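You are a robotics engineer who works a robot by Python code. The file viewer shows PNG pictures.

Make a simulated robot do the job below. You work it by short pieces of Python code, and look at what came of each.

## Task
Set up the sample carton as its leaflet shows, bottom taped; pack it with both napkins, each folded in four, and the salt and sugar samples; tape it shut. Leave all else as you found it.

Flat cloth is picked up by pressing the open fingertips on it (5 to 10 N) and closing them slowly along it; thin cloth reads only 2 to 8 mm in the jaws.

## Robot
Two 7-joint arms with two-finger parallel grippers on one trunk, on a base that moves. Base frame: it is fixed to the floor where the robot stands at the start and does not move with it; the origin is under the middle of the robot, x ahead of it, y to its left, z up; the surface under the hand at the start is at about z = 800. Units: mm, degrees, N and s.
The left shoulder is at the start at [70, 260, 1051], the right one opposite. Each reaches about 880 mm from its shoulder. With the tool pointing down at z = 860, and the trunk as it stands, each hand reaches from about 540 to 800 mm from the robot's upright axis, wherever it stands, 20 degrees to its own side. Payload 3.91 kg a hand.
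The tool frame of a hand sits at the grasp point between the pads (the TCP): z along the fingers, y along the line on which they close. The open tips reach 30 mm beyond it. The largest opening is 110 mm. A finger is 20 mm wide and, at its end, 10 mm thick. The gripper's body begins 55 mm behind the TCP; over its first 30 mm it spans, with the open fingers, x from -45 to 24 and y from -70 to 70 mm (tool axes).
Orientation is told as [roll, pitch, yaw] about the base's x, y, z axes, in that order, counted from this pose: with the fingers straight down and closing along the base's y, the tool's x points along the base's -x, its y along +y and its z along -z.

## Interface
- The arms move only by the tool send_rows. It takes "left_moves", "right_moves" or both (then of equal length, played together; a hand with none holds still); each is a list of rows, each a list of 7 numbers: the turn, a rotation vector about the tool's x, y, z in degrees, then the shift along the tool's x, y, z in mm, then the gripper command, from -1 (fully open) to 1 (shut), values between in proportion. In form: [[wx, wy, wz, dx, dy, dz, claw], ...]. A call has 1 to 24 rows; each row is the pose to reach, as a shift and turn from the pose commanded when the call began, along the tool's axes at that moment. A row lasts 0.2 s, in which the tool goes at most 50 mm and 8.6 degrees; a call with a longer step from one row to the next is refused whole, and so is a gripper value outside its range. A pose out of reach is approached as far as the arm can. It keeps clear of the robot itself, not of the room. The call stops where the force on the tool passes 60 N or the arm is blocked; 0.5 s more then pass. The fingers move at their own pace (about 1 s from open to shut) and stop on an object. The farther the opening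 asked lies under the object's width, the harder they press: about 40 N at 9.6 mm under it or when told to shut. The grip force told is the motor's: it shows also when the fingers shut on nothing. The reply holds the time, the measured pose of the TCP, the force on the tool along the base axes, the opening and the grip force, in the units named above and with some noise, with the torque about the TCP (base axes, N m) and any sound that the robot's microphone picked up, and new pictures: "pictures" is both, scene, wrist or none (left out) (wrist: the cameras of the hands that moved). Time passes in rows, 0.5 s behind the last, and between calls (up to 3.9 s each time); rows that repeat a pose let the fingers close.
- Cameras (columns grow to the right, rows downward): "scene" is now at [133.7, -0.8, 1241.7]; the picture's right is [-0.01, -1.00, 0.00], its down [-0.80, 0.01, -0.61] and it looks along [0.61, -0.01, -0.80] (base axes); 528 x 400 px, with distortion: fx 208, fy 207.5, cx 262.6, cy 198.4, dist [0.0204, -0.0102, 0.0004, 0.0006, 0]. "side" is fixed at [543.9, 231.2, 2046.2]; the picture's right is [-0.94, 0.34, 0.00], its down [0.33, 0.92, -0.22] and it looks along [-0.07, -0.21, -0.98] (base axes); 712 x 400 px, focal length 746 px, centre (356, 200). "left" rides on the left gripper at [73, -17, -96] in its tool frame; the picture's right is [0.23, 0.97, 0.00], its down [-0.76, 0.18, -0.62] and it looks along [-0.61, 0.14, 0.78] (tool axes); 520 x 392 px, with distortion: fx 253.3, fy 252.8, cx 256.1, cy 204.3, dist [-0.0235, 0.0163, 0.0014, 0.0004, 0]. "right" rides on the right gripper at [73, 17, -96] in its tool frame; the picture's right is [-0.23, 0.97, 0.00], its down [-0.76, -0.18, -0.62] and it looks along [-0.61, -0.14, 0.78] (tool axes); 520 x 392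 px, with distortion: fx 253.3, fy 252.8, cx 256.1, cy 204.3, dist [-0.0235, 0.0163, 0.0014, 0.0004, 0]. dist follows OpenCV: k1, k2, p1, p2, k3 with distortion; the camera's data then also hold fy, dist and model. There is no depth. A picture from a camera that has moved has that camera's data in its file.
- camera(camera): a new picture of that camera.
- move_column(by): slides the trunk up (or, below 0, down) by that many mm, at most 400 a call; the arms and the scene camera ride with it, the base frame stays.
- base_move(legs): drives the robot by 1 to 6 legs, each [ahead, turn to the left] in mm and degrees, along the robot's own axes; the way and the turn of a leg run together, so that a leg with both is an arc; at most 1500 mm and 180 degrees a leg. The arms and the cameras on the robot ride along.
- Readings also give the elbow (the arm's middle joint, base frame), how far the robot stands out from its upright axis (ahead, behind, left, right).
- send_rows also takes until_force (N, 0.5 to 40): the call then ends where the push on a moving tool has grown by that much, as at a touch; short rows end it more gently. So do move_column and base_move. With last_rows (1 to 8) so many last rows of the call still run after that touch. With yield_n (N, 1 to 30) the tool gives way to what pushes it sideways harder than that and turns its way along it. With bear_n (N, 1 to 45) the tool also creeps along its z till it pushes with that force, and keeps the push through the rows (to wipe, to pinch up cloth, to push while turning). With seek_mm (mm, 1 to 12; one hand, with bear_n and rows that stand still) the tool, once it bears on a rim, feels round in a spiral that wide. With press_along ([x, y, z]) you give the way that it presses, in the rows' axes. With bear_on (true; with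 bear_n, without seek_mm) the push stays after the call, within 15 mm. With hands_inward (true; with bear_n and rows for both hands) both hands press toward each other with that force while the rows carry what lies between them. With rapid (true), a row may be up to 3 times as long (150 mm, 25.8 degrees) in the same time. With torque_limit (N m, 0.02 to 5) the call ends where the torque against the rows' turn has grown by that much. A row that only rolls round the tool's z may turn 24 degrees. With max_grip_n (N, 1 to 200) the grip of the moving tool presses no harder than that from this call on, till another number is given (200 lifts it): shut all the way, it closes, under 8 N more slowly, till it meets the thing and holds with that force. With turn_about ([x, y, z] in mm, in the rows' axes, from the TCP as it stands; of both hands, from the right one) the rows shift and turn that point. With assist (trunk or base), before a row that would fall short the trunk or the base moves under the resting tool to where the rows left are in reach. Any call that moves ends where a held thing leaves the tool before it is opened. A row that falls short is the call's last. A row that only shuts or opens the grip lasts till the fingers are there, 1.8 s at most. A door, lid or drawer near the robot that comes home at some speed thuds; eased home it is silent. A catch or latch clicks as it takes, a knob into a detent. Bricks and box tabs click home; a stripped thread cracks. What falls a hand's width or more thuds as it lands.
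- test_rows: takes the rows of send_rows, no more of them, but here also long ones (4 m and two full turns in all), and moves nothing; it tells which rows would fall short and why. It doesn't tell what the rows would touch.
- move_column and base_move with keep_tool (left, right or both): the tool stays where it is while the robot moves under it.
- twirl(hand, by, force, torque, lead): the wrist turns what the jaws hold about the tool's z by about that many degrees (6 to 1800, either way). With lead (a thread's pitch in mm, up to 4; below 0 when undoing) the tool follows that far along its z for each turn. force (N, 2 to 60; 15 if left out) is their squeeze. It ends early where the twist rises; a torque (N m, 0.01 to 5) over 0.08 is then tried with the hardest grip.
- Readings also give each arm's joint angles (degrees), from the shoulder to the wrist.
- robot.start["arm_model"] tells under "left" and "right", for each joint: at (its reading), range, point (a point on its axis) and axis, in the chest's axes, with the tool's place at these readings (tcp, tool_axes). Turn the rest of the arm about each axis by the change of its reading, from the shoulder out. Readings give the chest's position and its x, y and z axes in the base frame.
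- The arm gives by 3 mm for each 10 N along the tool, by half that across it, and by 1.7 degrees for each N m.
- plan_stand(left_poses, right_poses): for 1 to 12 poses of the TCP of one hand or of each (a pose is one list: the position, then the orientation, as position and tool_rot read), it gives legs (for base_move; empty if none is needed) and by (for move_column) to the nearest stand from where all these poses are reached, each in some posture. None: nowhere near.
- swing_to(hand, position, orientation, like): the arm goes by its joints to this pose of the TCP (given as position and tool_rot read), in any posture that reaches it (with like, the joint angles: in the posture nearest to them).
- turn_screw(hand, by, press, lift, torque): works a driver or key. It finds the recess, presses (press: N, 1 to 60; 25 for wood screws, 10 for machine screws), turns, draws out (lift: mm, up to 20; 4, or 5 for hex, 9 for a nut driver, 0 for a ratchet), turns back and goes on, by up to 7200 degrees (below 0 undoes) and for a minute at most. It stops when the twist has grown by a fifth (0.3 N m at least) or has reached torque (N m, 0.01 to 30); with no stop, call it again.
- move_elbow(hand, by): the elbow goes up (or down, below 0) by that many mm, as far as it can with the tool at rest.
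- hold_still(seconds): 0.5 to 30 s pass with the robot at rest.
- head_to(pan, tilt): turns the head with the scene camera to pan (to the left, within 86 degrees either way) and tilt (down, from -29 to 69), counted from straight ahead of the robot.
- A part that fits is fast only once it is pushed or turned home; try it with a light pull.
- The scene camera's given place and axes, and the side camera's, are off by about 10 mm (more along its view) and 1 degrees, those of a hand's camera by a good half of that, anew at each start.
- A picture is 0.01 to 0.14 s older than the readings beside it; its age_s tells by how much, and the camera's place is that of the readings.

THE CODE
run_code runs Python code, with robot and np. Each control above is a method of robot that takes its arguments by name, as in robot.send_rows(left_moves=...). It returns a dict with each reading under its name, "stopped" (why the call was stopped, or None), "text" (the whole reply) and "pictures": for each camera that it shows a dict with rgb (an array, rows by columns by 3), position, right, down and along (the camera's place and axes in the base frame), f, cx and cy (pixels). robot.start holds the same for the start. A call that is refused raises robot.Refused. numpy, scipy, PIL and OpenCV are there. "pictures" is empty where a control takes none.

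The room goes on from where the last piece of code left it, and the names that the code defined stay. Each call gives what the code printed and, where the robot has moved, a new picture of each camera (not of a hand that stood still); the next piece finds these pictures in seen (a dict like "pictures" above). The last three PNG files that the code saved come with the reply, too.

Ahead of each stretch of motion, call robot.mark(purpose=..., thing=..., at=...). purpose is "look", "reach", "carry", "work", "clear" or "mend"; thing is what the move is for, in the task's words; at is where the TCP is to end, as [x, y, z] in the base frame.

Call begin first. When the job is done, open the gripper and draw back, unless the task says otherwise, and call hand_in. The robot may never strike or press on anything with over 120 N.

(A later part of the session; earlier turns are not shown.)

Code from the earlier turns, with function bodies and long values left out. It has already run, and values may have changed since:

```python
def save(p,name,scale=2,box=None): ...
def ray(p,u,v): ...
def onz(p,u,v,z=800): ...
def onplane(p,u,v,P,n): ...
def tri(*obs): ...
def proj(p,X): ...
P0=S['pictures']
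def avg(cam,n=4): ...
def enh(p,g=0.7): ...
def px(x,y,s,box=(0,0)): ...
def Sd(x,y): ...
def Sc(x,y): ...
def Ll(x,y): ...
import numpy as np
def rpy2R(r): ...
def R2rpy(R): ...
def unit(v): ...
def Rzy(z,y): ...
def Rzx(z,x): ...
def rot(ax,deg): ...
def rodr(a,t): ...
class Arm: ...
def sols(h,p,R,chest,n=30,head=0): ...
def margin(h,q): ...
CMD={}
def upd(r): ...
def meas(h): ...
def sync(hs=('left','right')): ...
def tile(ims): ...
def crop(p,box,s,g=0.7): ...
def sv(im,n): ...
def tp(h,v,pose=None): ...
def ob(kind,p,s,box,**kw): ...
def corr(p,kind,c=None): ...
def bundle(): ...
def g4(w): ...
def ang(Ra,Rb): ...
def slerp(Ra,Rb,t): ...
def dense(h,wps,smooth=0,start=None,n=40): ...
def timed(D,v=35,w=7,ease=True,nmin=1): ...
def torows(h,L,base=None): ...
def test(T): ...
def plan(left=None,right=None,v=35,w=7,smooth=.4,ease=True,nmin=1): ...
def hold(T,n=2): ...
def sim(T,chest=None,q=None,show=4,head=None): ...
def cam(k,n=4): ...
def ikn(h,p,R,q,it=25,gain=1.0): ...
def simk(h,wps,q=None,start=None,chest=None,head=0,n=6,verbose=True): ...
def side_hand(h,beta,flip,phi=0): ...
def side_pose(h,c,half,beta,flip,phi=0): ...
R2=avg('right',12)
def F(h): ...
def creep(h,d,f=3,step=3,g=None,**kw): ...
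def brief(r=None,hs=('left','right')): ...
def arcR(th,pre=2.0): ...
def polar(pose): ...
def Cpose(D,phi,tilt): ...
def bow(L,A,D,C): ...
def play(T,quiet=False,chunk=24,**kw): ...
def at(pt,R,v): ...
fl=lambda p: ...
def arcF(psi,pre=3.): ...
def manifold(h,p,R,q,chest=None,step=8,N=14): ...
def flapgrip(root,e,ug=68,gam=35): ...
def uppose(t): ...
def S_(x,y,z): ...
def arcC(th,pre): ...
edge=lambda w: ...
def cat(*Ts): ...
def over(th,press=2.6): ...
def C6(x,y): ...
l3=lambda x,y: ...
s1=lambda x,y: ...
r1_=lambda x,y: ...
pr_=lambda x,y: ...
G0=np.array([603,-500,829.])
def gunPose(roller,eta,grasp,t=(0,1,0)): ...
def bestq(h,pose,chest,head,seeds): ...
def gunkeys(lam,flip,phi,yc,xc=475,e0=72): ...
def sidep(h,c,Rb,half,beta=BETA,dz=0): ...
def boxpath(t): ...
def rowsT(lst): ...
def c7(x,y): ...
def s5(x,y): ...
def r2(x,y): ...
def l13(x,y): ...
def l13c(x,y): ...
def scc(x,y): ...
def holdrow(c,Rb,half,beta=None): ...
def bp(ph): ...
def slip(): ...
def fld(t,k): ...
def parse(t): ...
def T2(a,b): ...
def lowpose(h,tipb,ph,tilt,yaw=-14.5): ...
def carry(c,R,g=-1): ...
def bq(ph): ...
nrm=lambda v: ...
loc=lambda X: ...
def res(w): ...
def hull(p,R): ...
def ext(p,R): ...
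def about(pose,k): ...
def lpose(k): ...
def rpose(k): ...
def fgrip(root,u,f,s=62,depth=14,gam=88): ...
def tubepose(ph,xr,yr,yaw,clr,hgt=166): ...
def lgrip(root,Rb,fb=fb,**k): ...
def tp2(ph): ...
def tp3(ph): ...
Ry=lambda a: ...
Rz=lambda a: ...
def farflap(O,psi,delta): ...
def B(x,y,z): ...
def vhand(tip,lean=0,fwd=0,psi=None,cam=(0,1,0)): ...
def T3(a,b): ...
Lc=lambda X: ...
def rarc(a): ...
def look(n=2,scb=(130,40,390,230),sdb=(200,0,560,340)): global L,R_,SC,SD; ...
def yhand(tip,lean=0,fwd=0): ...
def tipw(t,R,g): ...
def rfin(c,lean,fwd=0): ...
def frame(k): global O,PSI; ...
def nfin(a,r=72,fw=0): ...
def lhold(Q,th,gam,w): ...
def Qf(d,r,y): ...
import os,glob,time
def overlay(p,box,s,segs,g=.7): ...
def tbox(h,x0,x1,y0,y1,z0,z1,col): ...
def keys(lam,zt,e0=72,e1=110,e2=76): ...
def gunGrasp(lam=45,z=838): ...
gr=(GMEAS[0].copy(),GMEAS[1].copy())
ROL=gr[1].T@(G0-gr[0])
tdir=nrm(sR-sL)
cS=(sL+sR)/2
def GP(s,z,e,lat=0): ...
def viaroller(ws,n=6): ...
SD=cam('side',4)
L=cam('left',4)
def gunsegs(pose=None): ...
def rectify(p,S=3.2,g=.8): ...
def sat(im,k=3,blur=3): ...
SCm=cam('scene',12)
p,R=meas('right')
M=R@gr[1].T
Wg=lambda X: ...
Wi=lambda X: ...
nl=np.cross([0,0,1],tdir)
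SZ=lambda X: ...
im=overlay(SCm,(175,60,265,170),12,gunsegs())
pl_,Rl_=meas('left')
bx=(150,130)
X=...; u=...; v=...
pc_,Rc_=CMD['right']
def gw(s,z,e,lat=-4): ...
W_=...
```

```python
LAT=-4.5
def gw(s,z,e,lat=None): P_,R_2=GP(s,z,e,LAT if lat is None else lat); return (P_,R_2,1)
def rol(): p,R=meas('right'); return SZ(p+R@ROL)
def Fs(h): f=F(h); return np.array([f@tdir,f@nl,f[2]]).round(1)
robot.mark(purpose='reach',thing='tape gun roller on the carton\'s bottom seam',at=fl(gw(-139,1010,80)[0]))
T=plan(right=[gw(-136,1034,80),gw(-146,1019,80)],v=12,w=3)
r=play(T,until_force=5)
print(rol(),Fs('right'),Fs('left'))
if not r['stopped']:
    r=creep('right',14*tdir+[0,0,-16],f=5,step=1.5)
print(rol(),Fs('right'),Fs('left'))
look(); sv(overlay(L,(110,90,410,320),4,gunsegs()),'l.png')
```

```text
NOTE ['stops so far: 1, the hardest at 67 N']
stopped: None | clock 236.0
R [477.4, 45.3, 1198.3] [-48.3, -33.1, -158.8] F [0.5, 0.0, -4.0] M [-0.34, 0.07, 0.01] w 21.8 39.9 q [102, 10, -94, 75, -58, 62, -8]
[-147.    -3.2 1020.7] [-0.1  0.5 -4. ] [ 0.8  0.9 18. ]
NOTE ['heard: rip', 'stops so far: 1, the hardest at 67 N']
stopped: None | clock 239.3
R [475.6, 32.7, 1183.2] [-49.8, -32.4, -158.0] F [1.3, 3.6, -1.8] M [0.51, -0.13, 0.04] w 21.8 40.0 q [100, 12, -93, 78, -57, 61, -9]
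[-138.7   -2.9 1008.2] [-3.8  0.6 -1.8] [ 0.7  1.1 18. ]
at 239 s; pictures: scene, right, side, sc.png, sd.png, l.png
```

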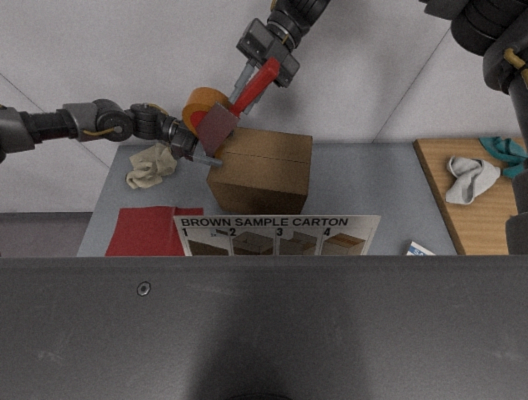

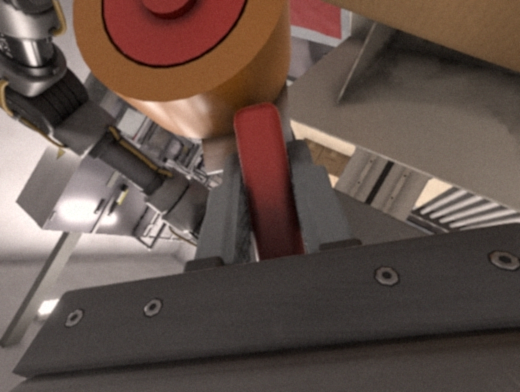

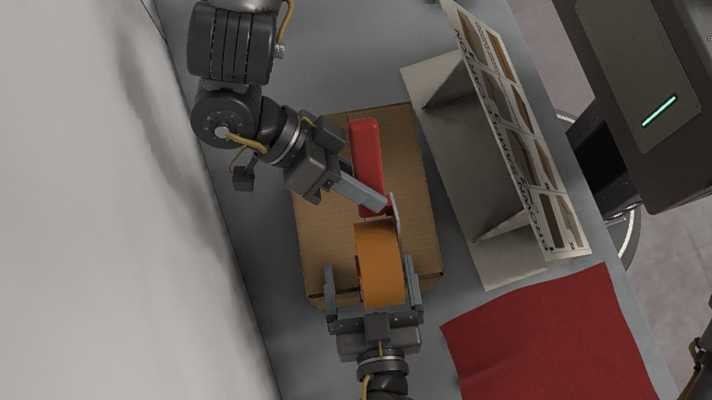

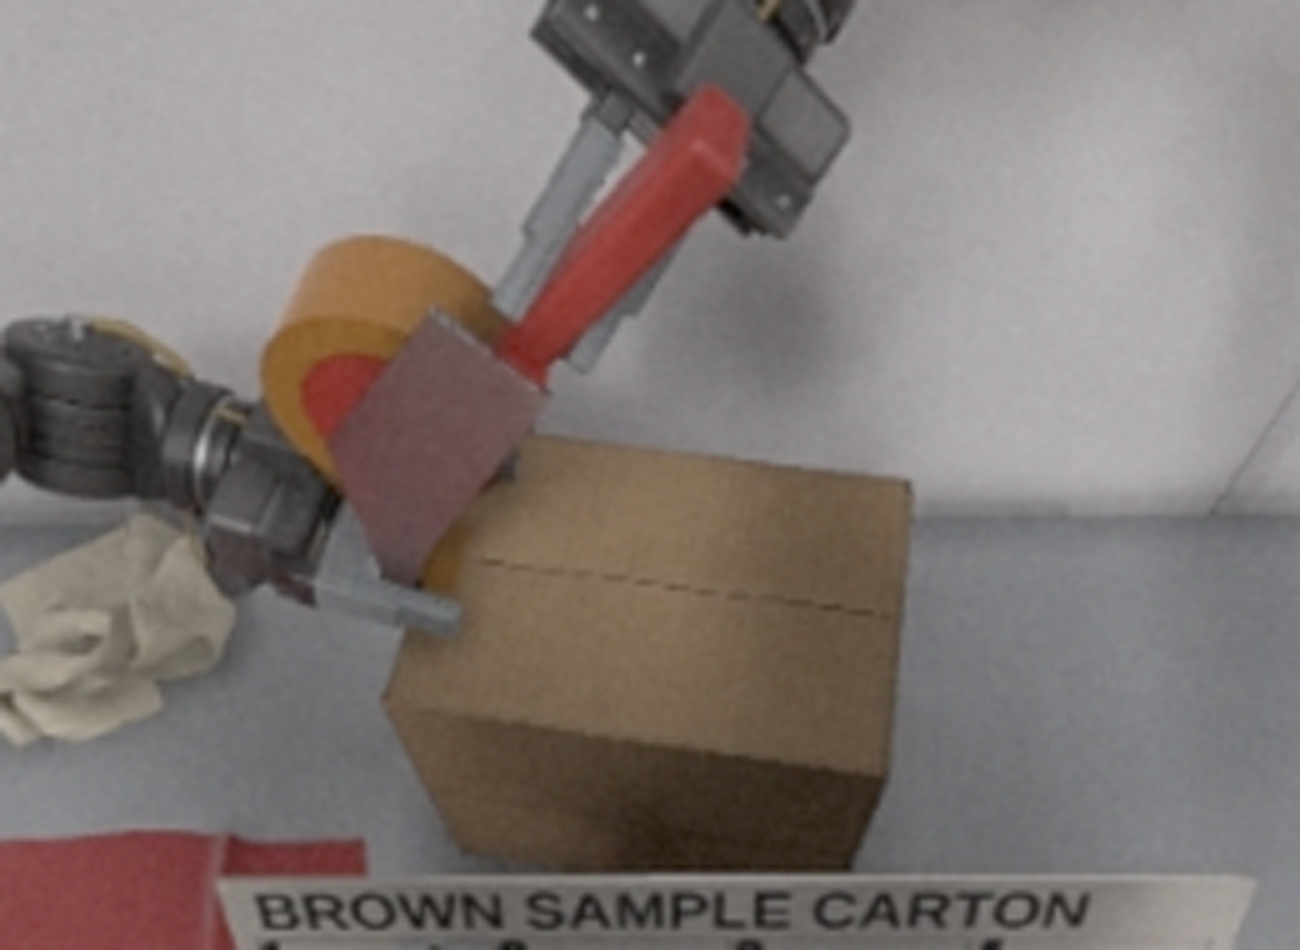

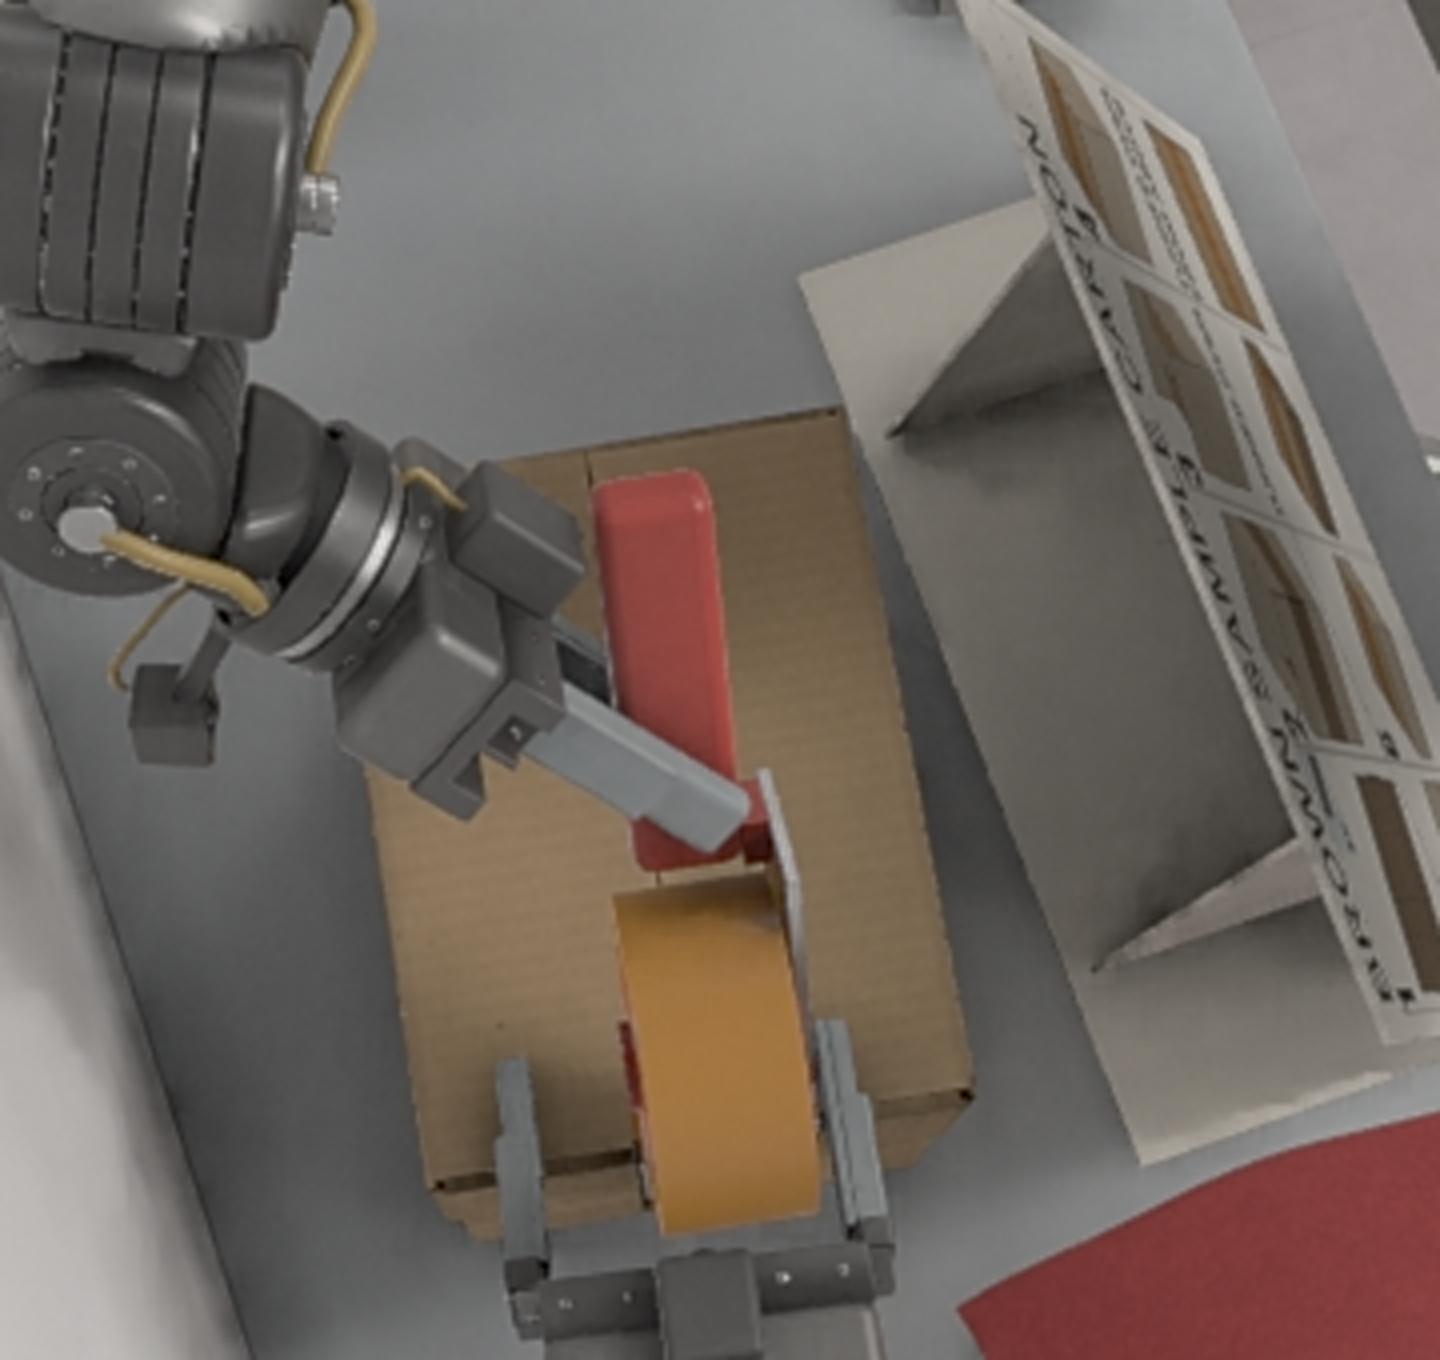

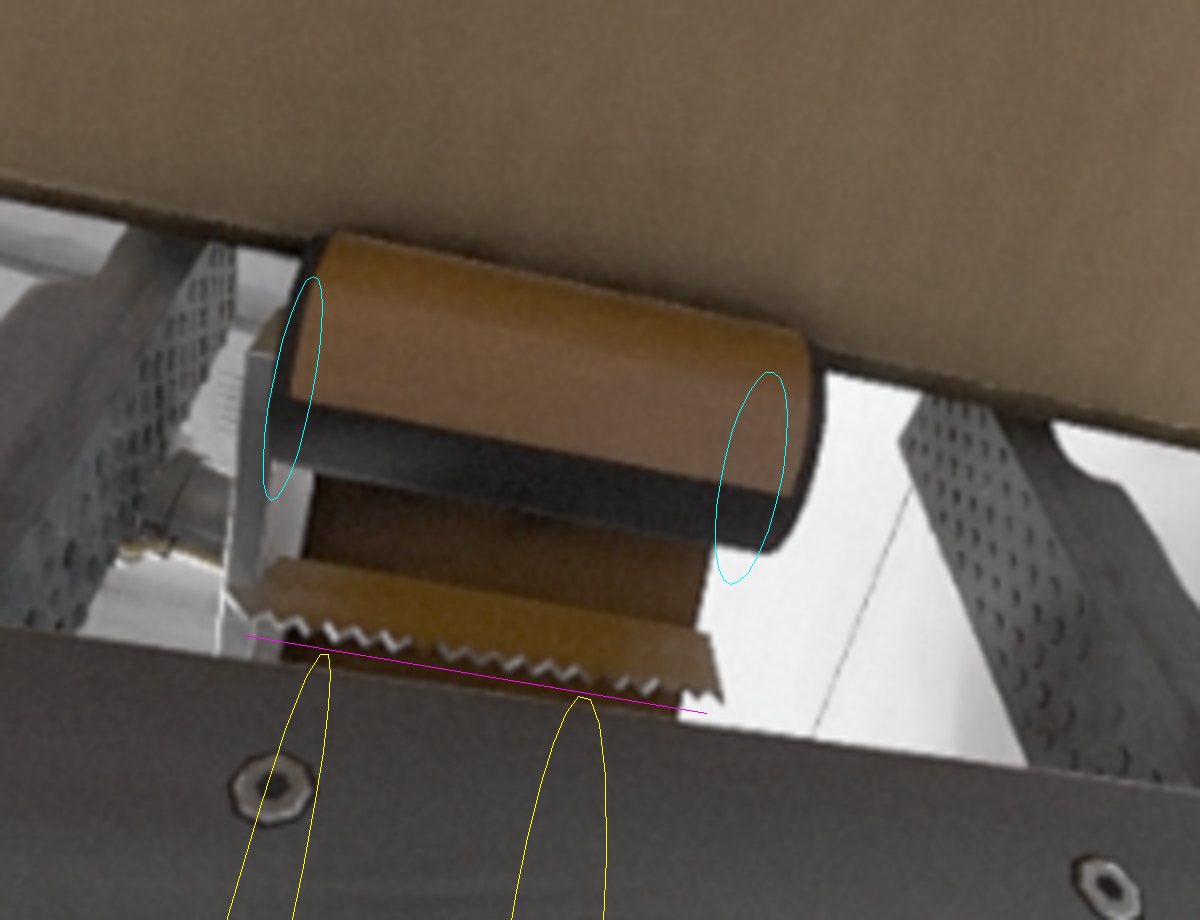

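```python
robot.mark(purpose='work',thing='tape on the carton\'s bottom seam',at=fl(gw(-70,1011,102)[0]))
T=plan(right=[gw(-124,1005,81),gw(-112,1007,86),gw(-92,1009,96),gw(-70,1011,102)],v=8,w=3)
r=play(T,until_force=18)
print(rol(),Fs('right'),Fs('left'))
look(); sv(overlay(L,(110,90,410,320),4,gunsegs()),'l.png')
```

```text
NOTE ['heard: rip', 'stops so far: 1, the hardest at 67 N']
stopped: None | clock 241.8
R [477.5, 43.9, 1217.0] [-23.6, -42.3, -174.1] F [0.6, 0.5, -0.1] M [-0.06, 0.12, 0.03] w 21.8 40.3 q [116, -4, -115, 63, -64, 82, -8]
[ -73.3   -4.  1013.8] [-0.6  0.5 -0.1] [ 0.4  1.  17.9]
at 242 s; pictures: scene, right, side, sc.png, sd.png, l.png
```

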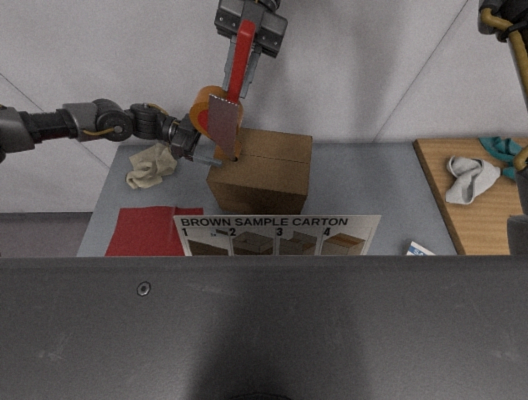

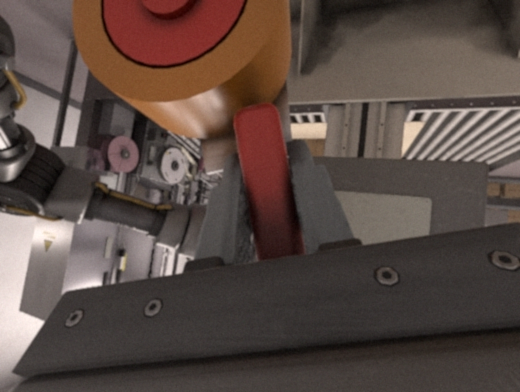

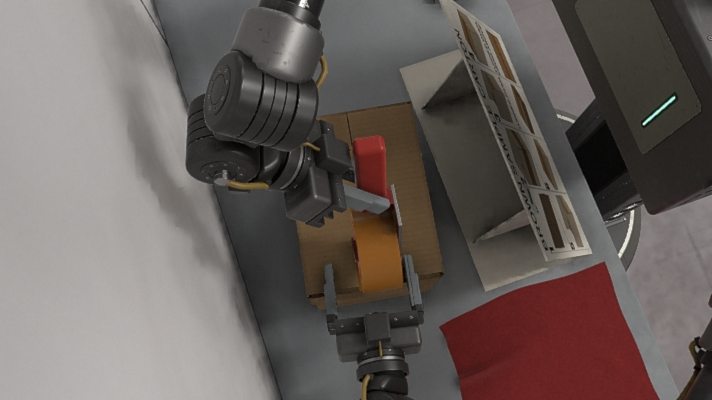

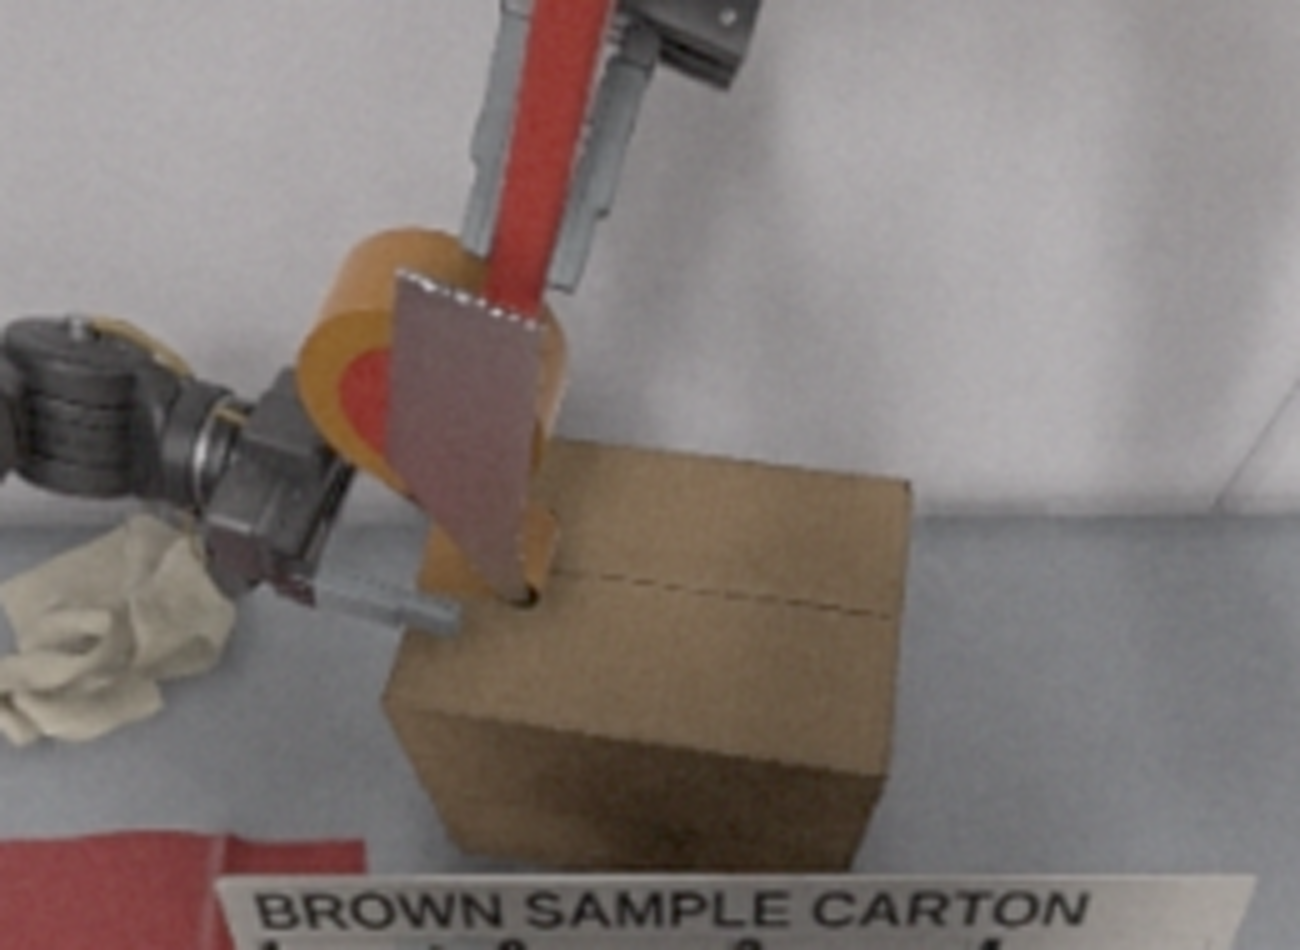

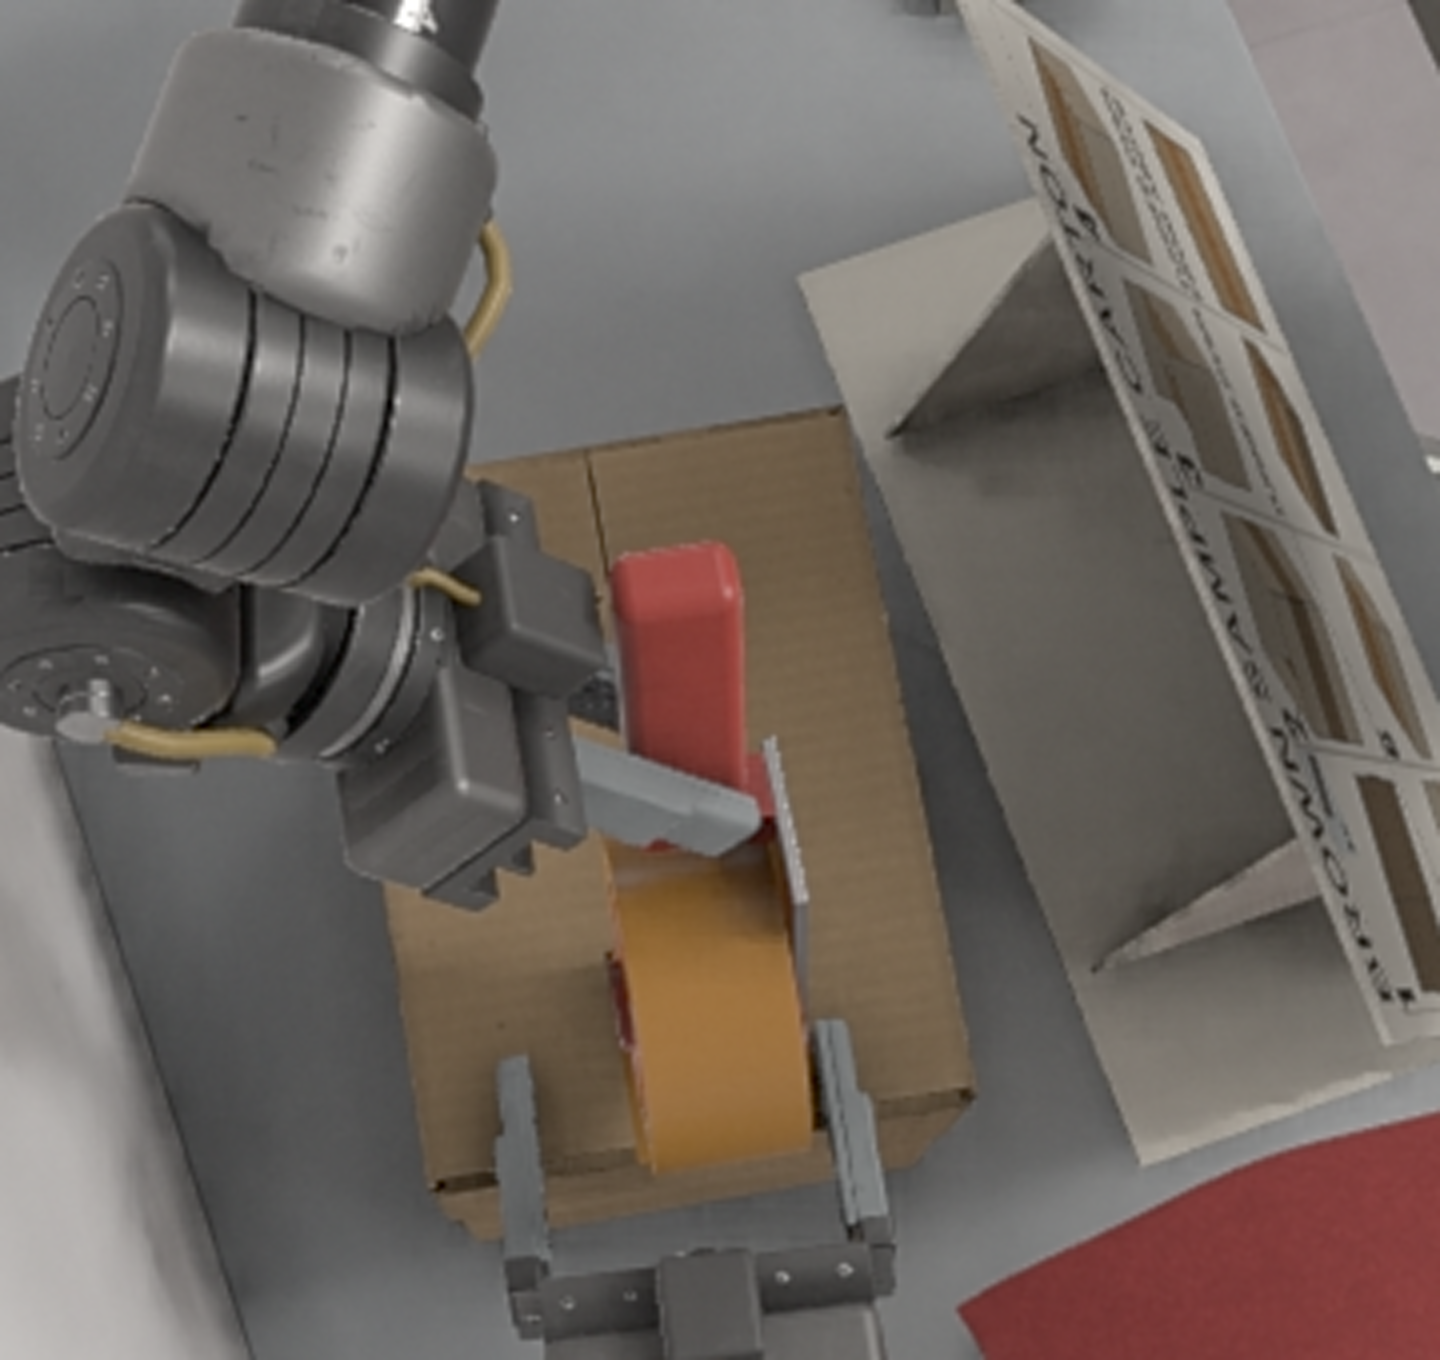

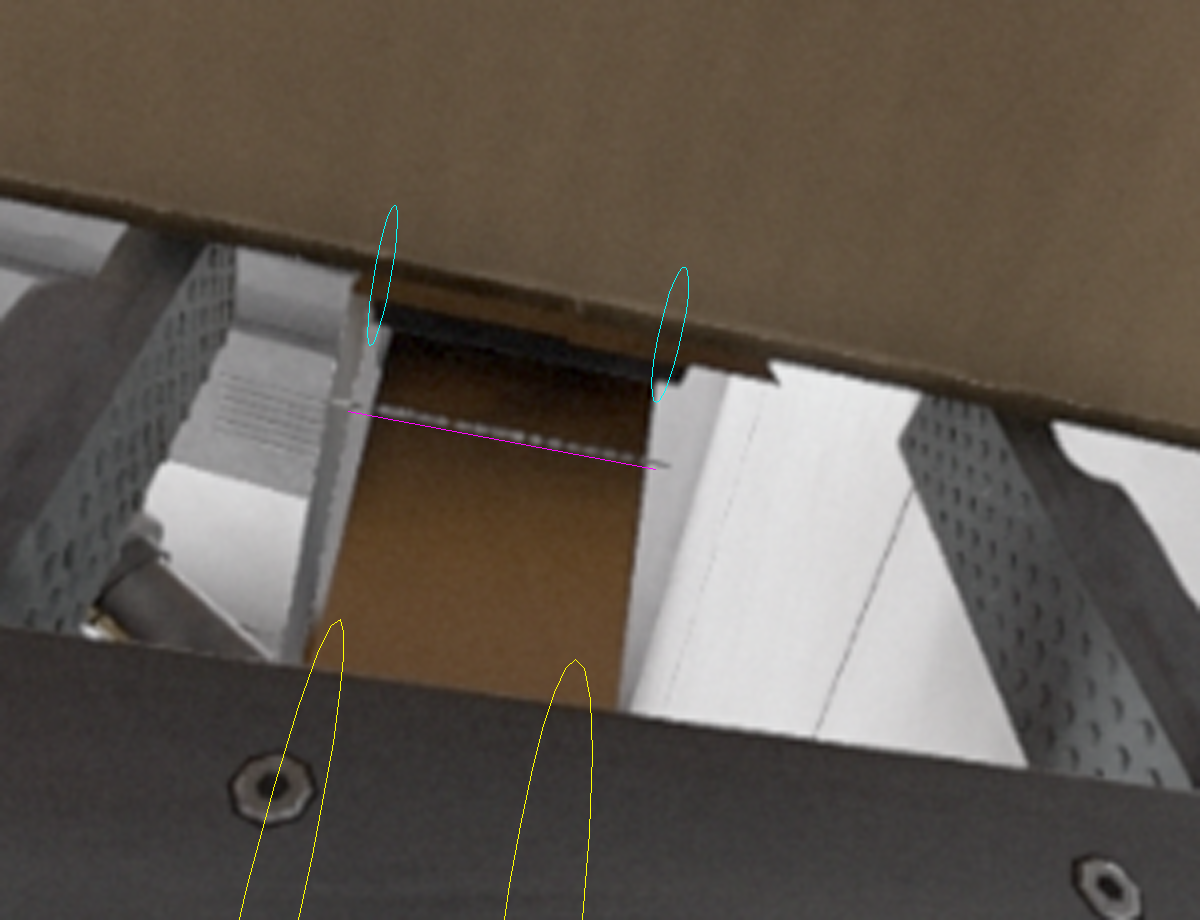

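```python
robot.mark(purpose='work',thing='tape on the carton\'s bottom seam',at=fl(gw(122,1007,72)[0]))
T=plan(right=[gw(-55,1009.6,103),gw(0,1009.6,102),gw(50,1009,92),gw(90,1008,81),gw(122,1007,72)],v=14,w=3)
print(len(T['right']))
r=play(T,until_force=18)
print(rol(),Fs('right'),Fs('left'))
look()
```

```text
23
NOTE ['heard: rip, rip, rip, rip, rip, rip, rip', 'stops so far: 1, the hardest at 67 N']
stopped: None | clock 254.0
R [424.4, -241.6, 1171.7] [-57.8, -27.9, -153.9] F [1.0, 0.9, 3.8] M [0.8, -0.09, 0.0] w 21.8 40.0 q [110, 48, -112, 98, -62, 73, -36]
[ 116.4   -4.5 1014. ] [-1.1  0.8  3.8] [ 0.4  1.2 17.3]
at 254 s; pictures: scene, right, side, sc.png, sd.png
```

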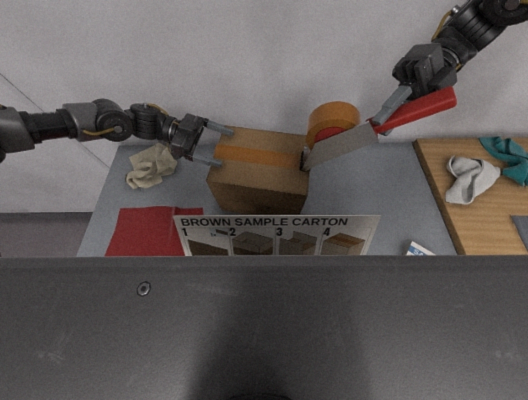

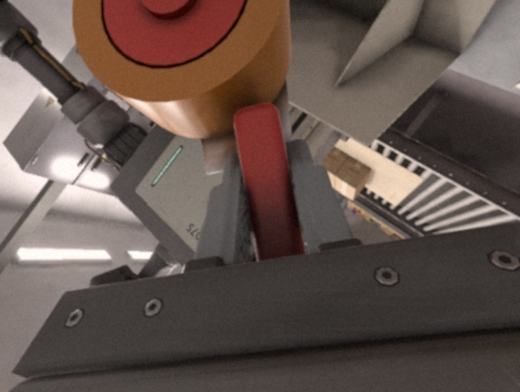

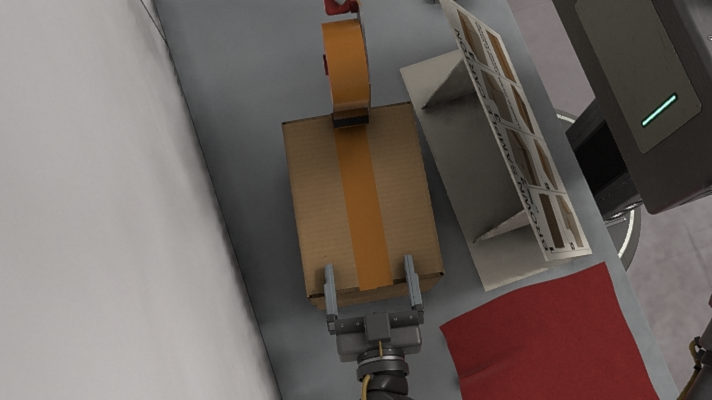

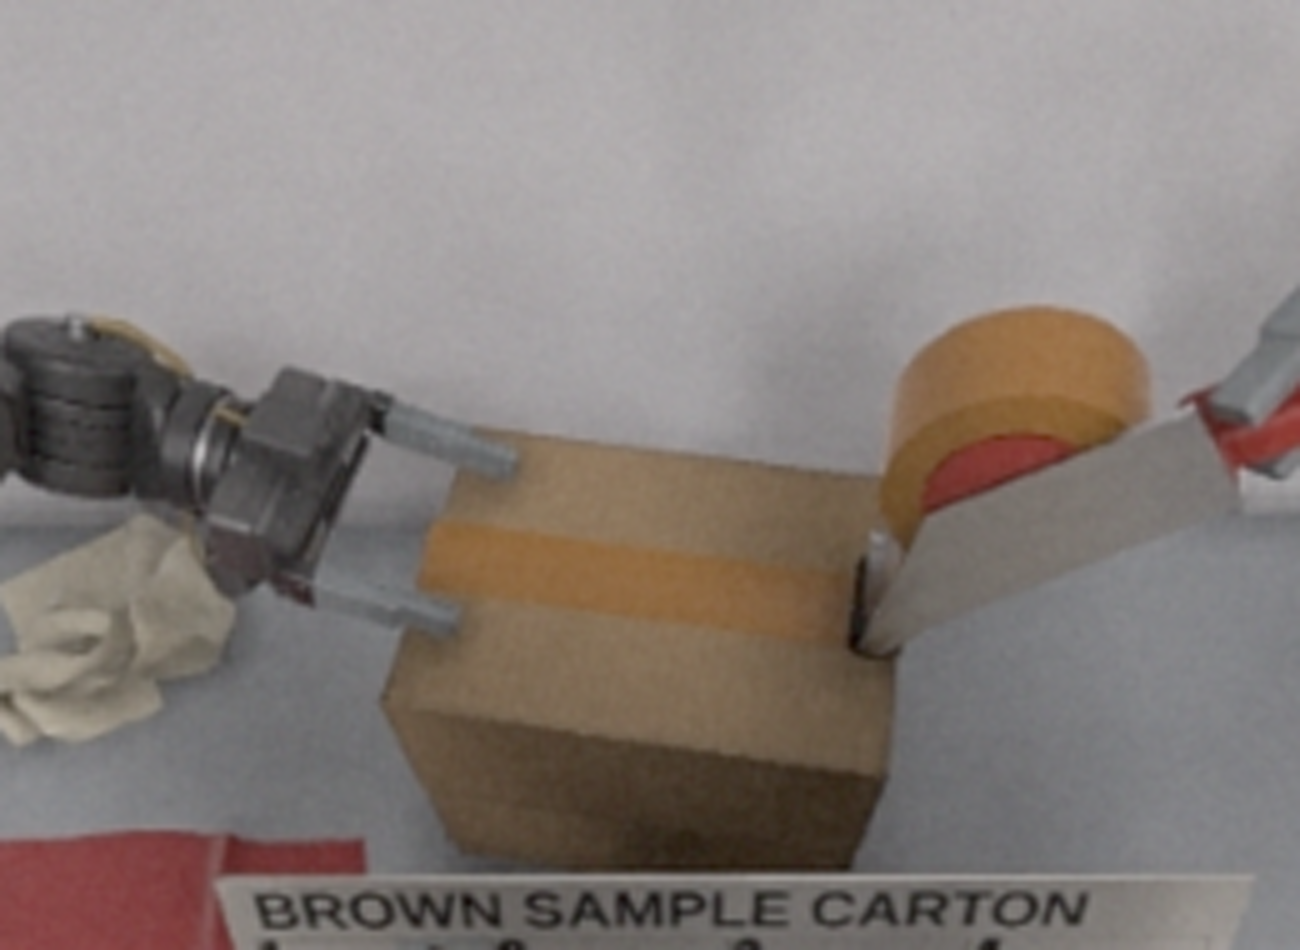

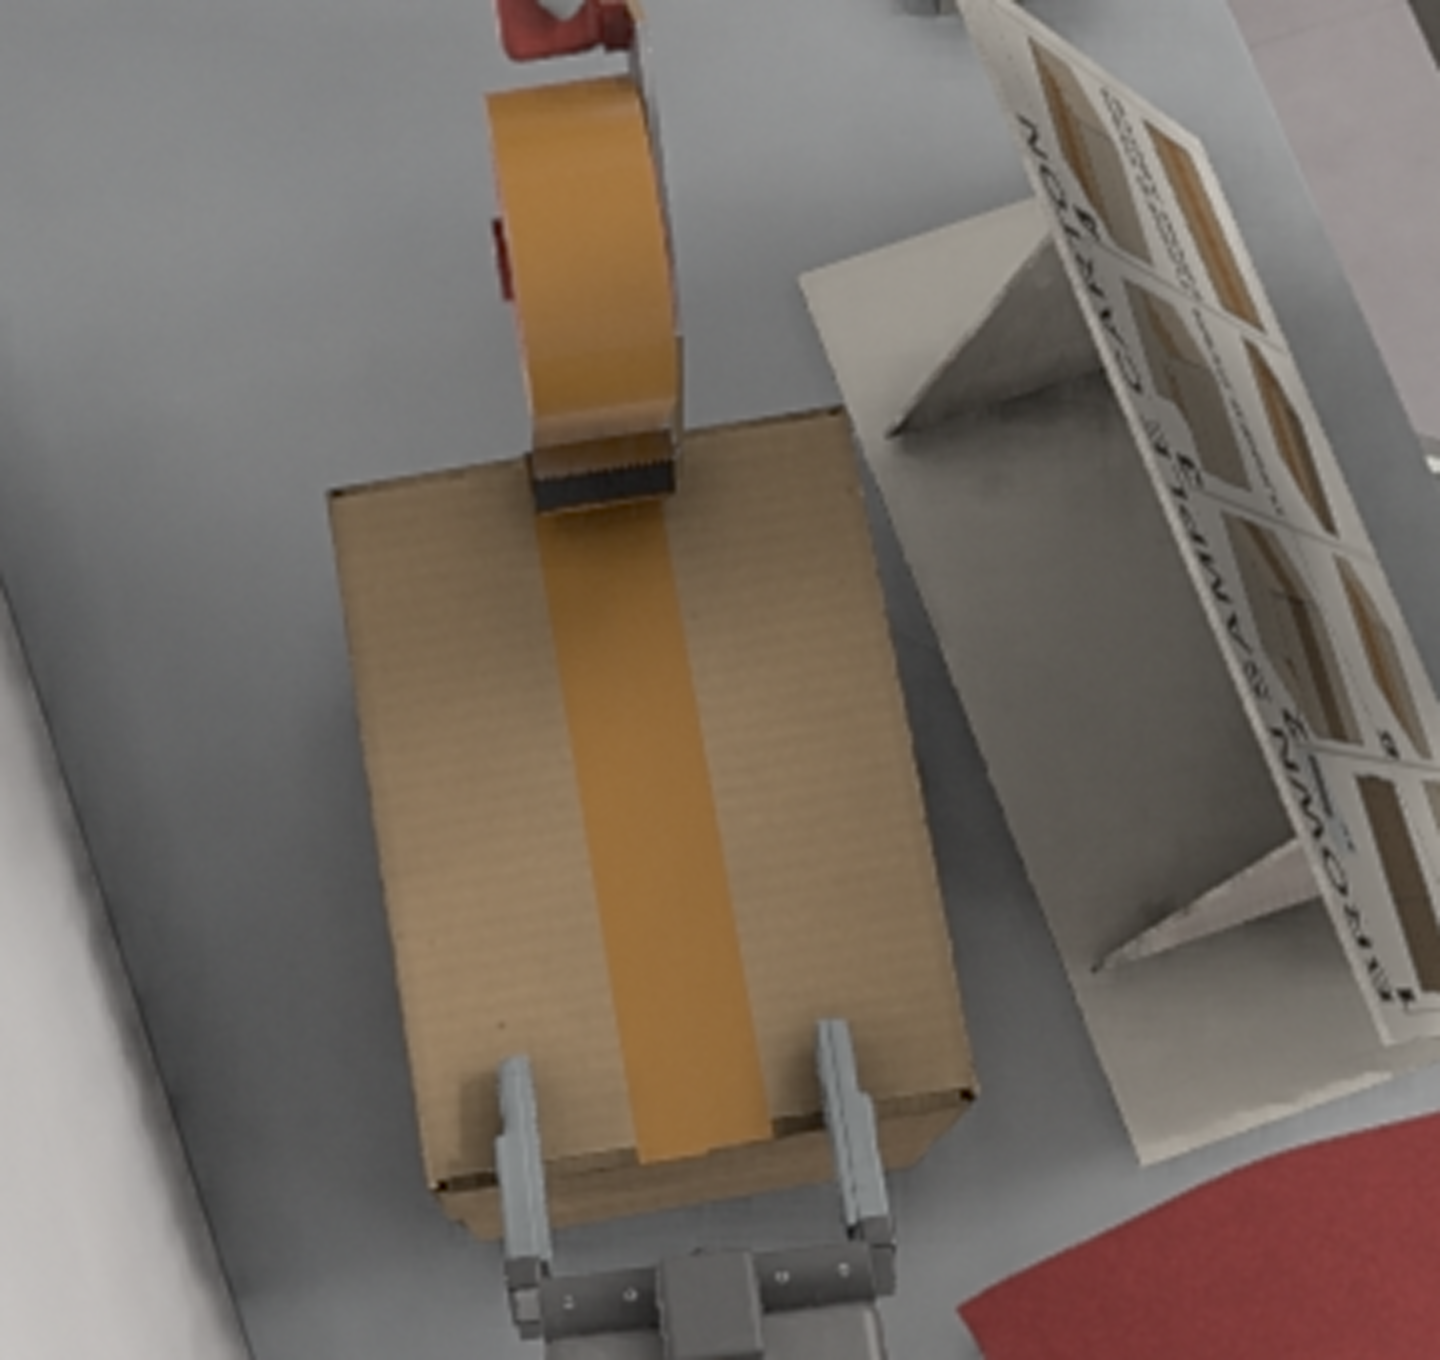

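```python
for x,y in((328,490),(845,405),(428,1190),(978,1098)):
    print(SZ(onz(SD,*px(x,y,4,(200,0)),997)))
def gf(s,z,e,f,lat=None):
    a=np.radians(e-21); h=np.array([np.cos(a),np.sin(a)]); n=np.array([-h[1],h[0]]); f=np.array(f,float)
    d=np.array([-1,1.7])+.24*(f@h)*h+1.25*(f@n)*n
    return gw(s-d[0],z-d[1],e,lat)
def corner(c,r,phis,es,N=6,Tn=1.5):
    out=[]
    for ph,e in zip(phis,es):
        n=np.array([np.cos(np.radians(ph)),np.sin(np.radians(ph))]); t=np.array([n[1],-n[0]])
        out.append(gf(*(np.array(c)+r*n),e,N*n-Tn*t))
    return out
W_=corner((129.5,998.5),15.5,[90,67,45,22,0],[70,68,67,66,66])+[gf(145,975,66,(5.5,1.5))]
robot.mark(purpose='work',thing='tape down the carton\'s right wall',at=fl(gf(145,950,66,(5.5,1.5))[0]))
T=plan(right=W_,v=5,w=2,smooth=.2); print(len(T['right']))
r=play(T,until_force=16)
print(rol(),Fs('right'),Fs('left'))
look(scb=(230,60,430,230))
```

```text
[130.2  96.7 997. ]
[131.3 -98.  997. ]
[-131.4   98.1  997. ]
[-131.   -98.2  997. ]
16
NOTE ['heard: rip', 'stops so far: 1, the hardest at 67 N']
stopped: stopped in row 14 (right hand): the force on the tool changed by as much as was asked; the commanded pose now lies on the row's line, as far along as the tool got | clock 257.3
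R [419.8, -279.7, 1140.0] [-61.7, -25.2, -151.9] F [0.7, -0.1, -3.9] M [-0.38, 0.09, 0.05] w 21.8 40.2 q [110, 50, -120, 96, -63, 75, -50]
[143.   -2.8 993. ] [-0.   0.7 -3.9] [0.2 1.2 3.8]
at 257 s; pictures: scene, right, side, sc.png, sd.png
```

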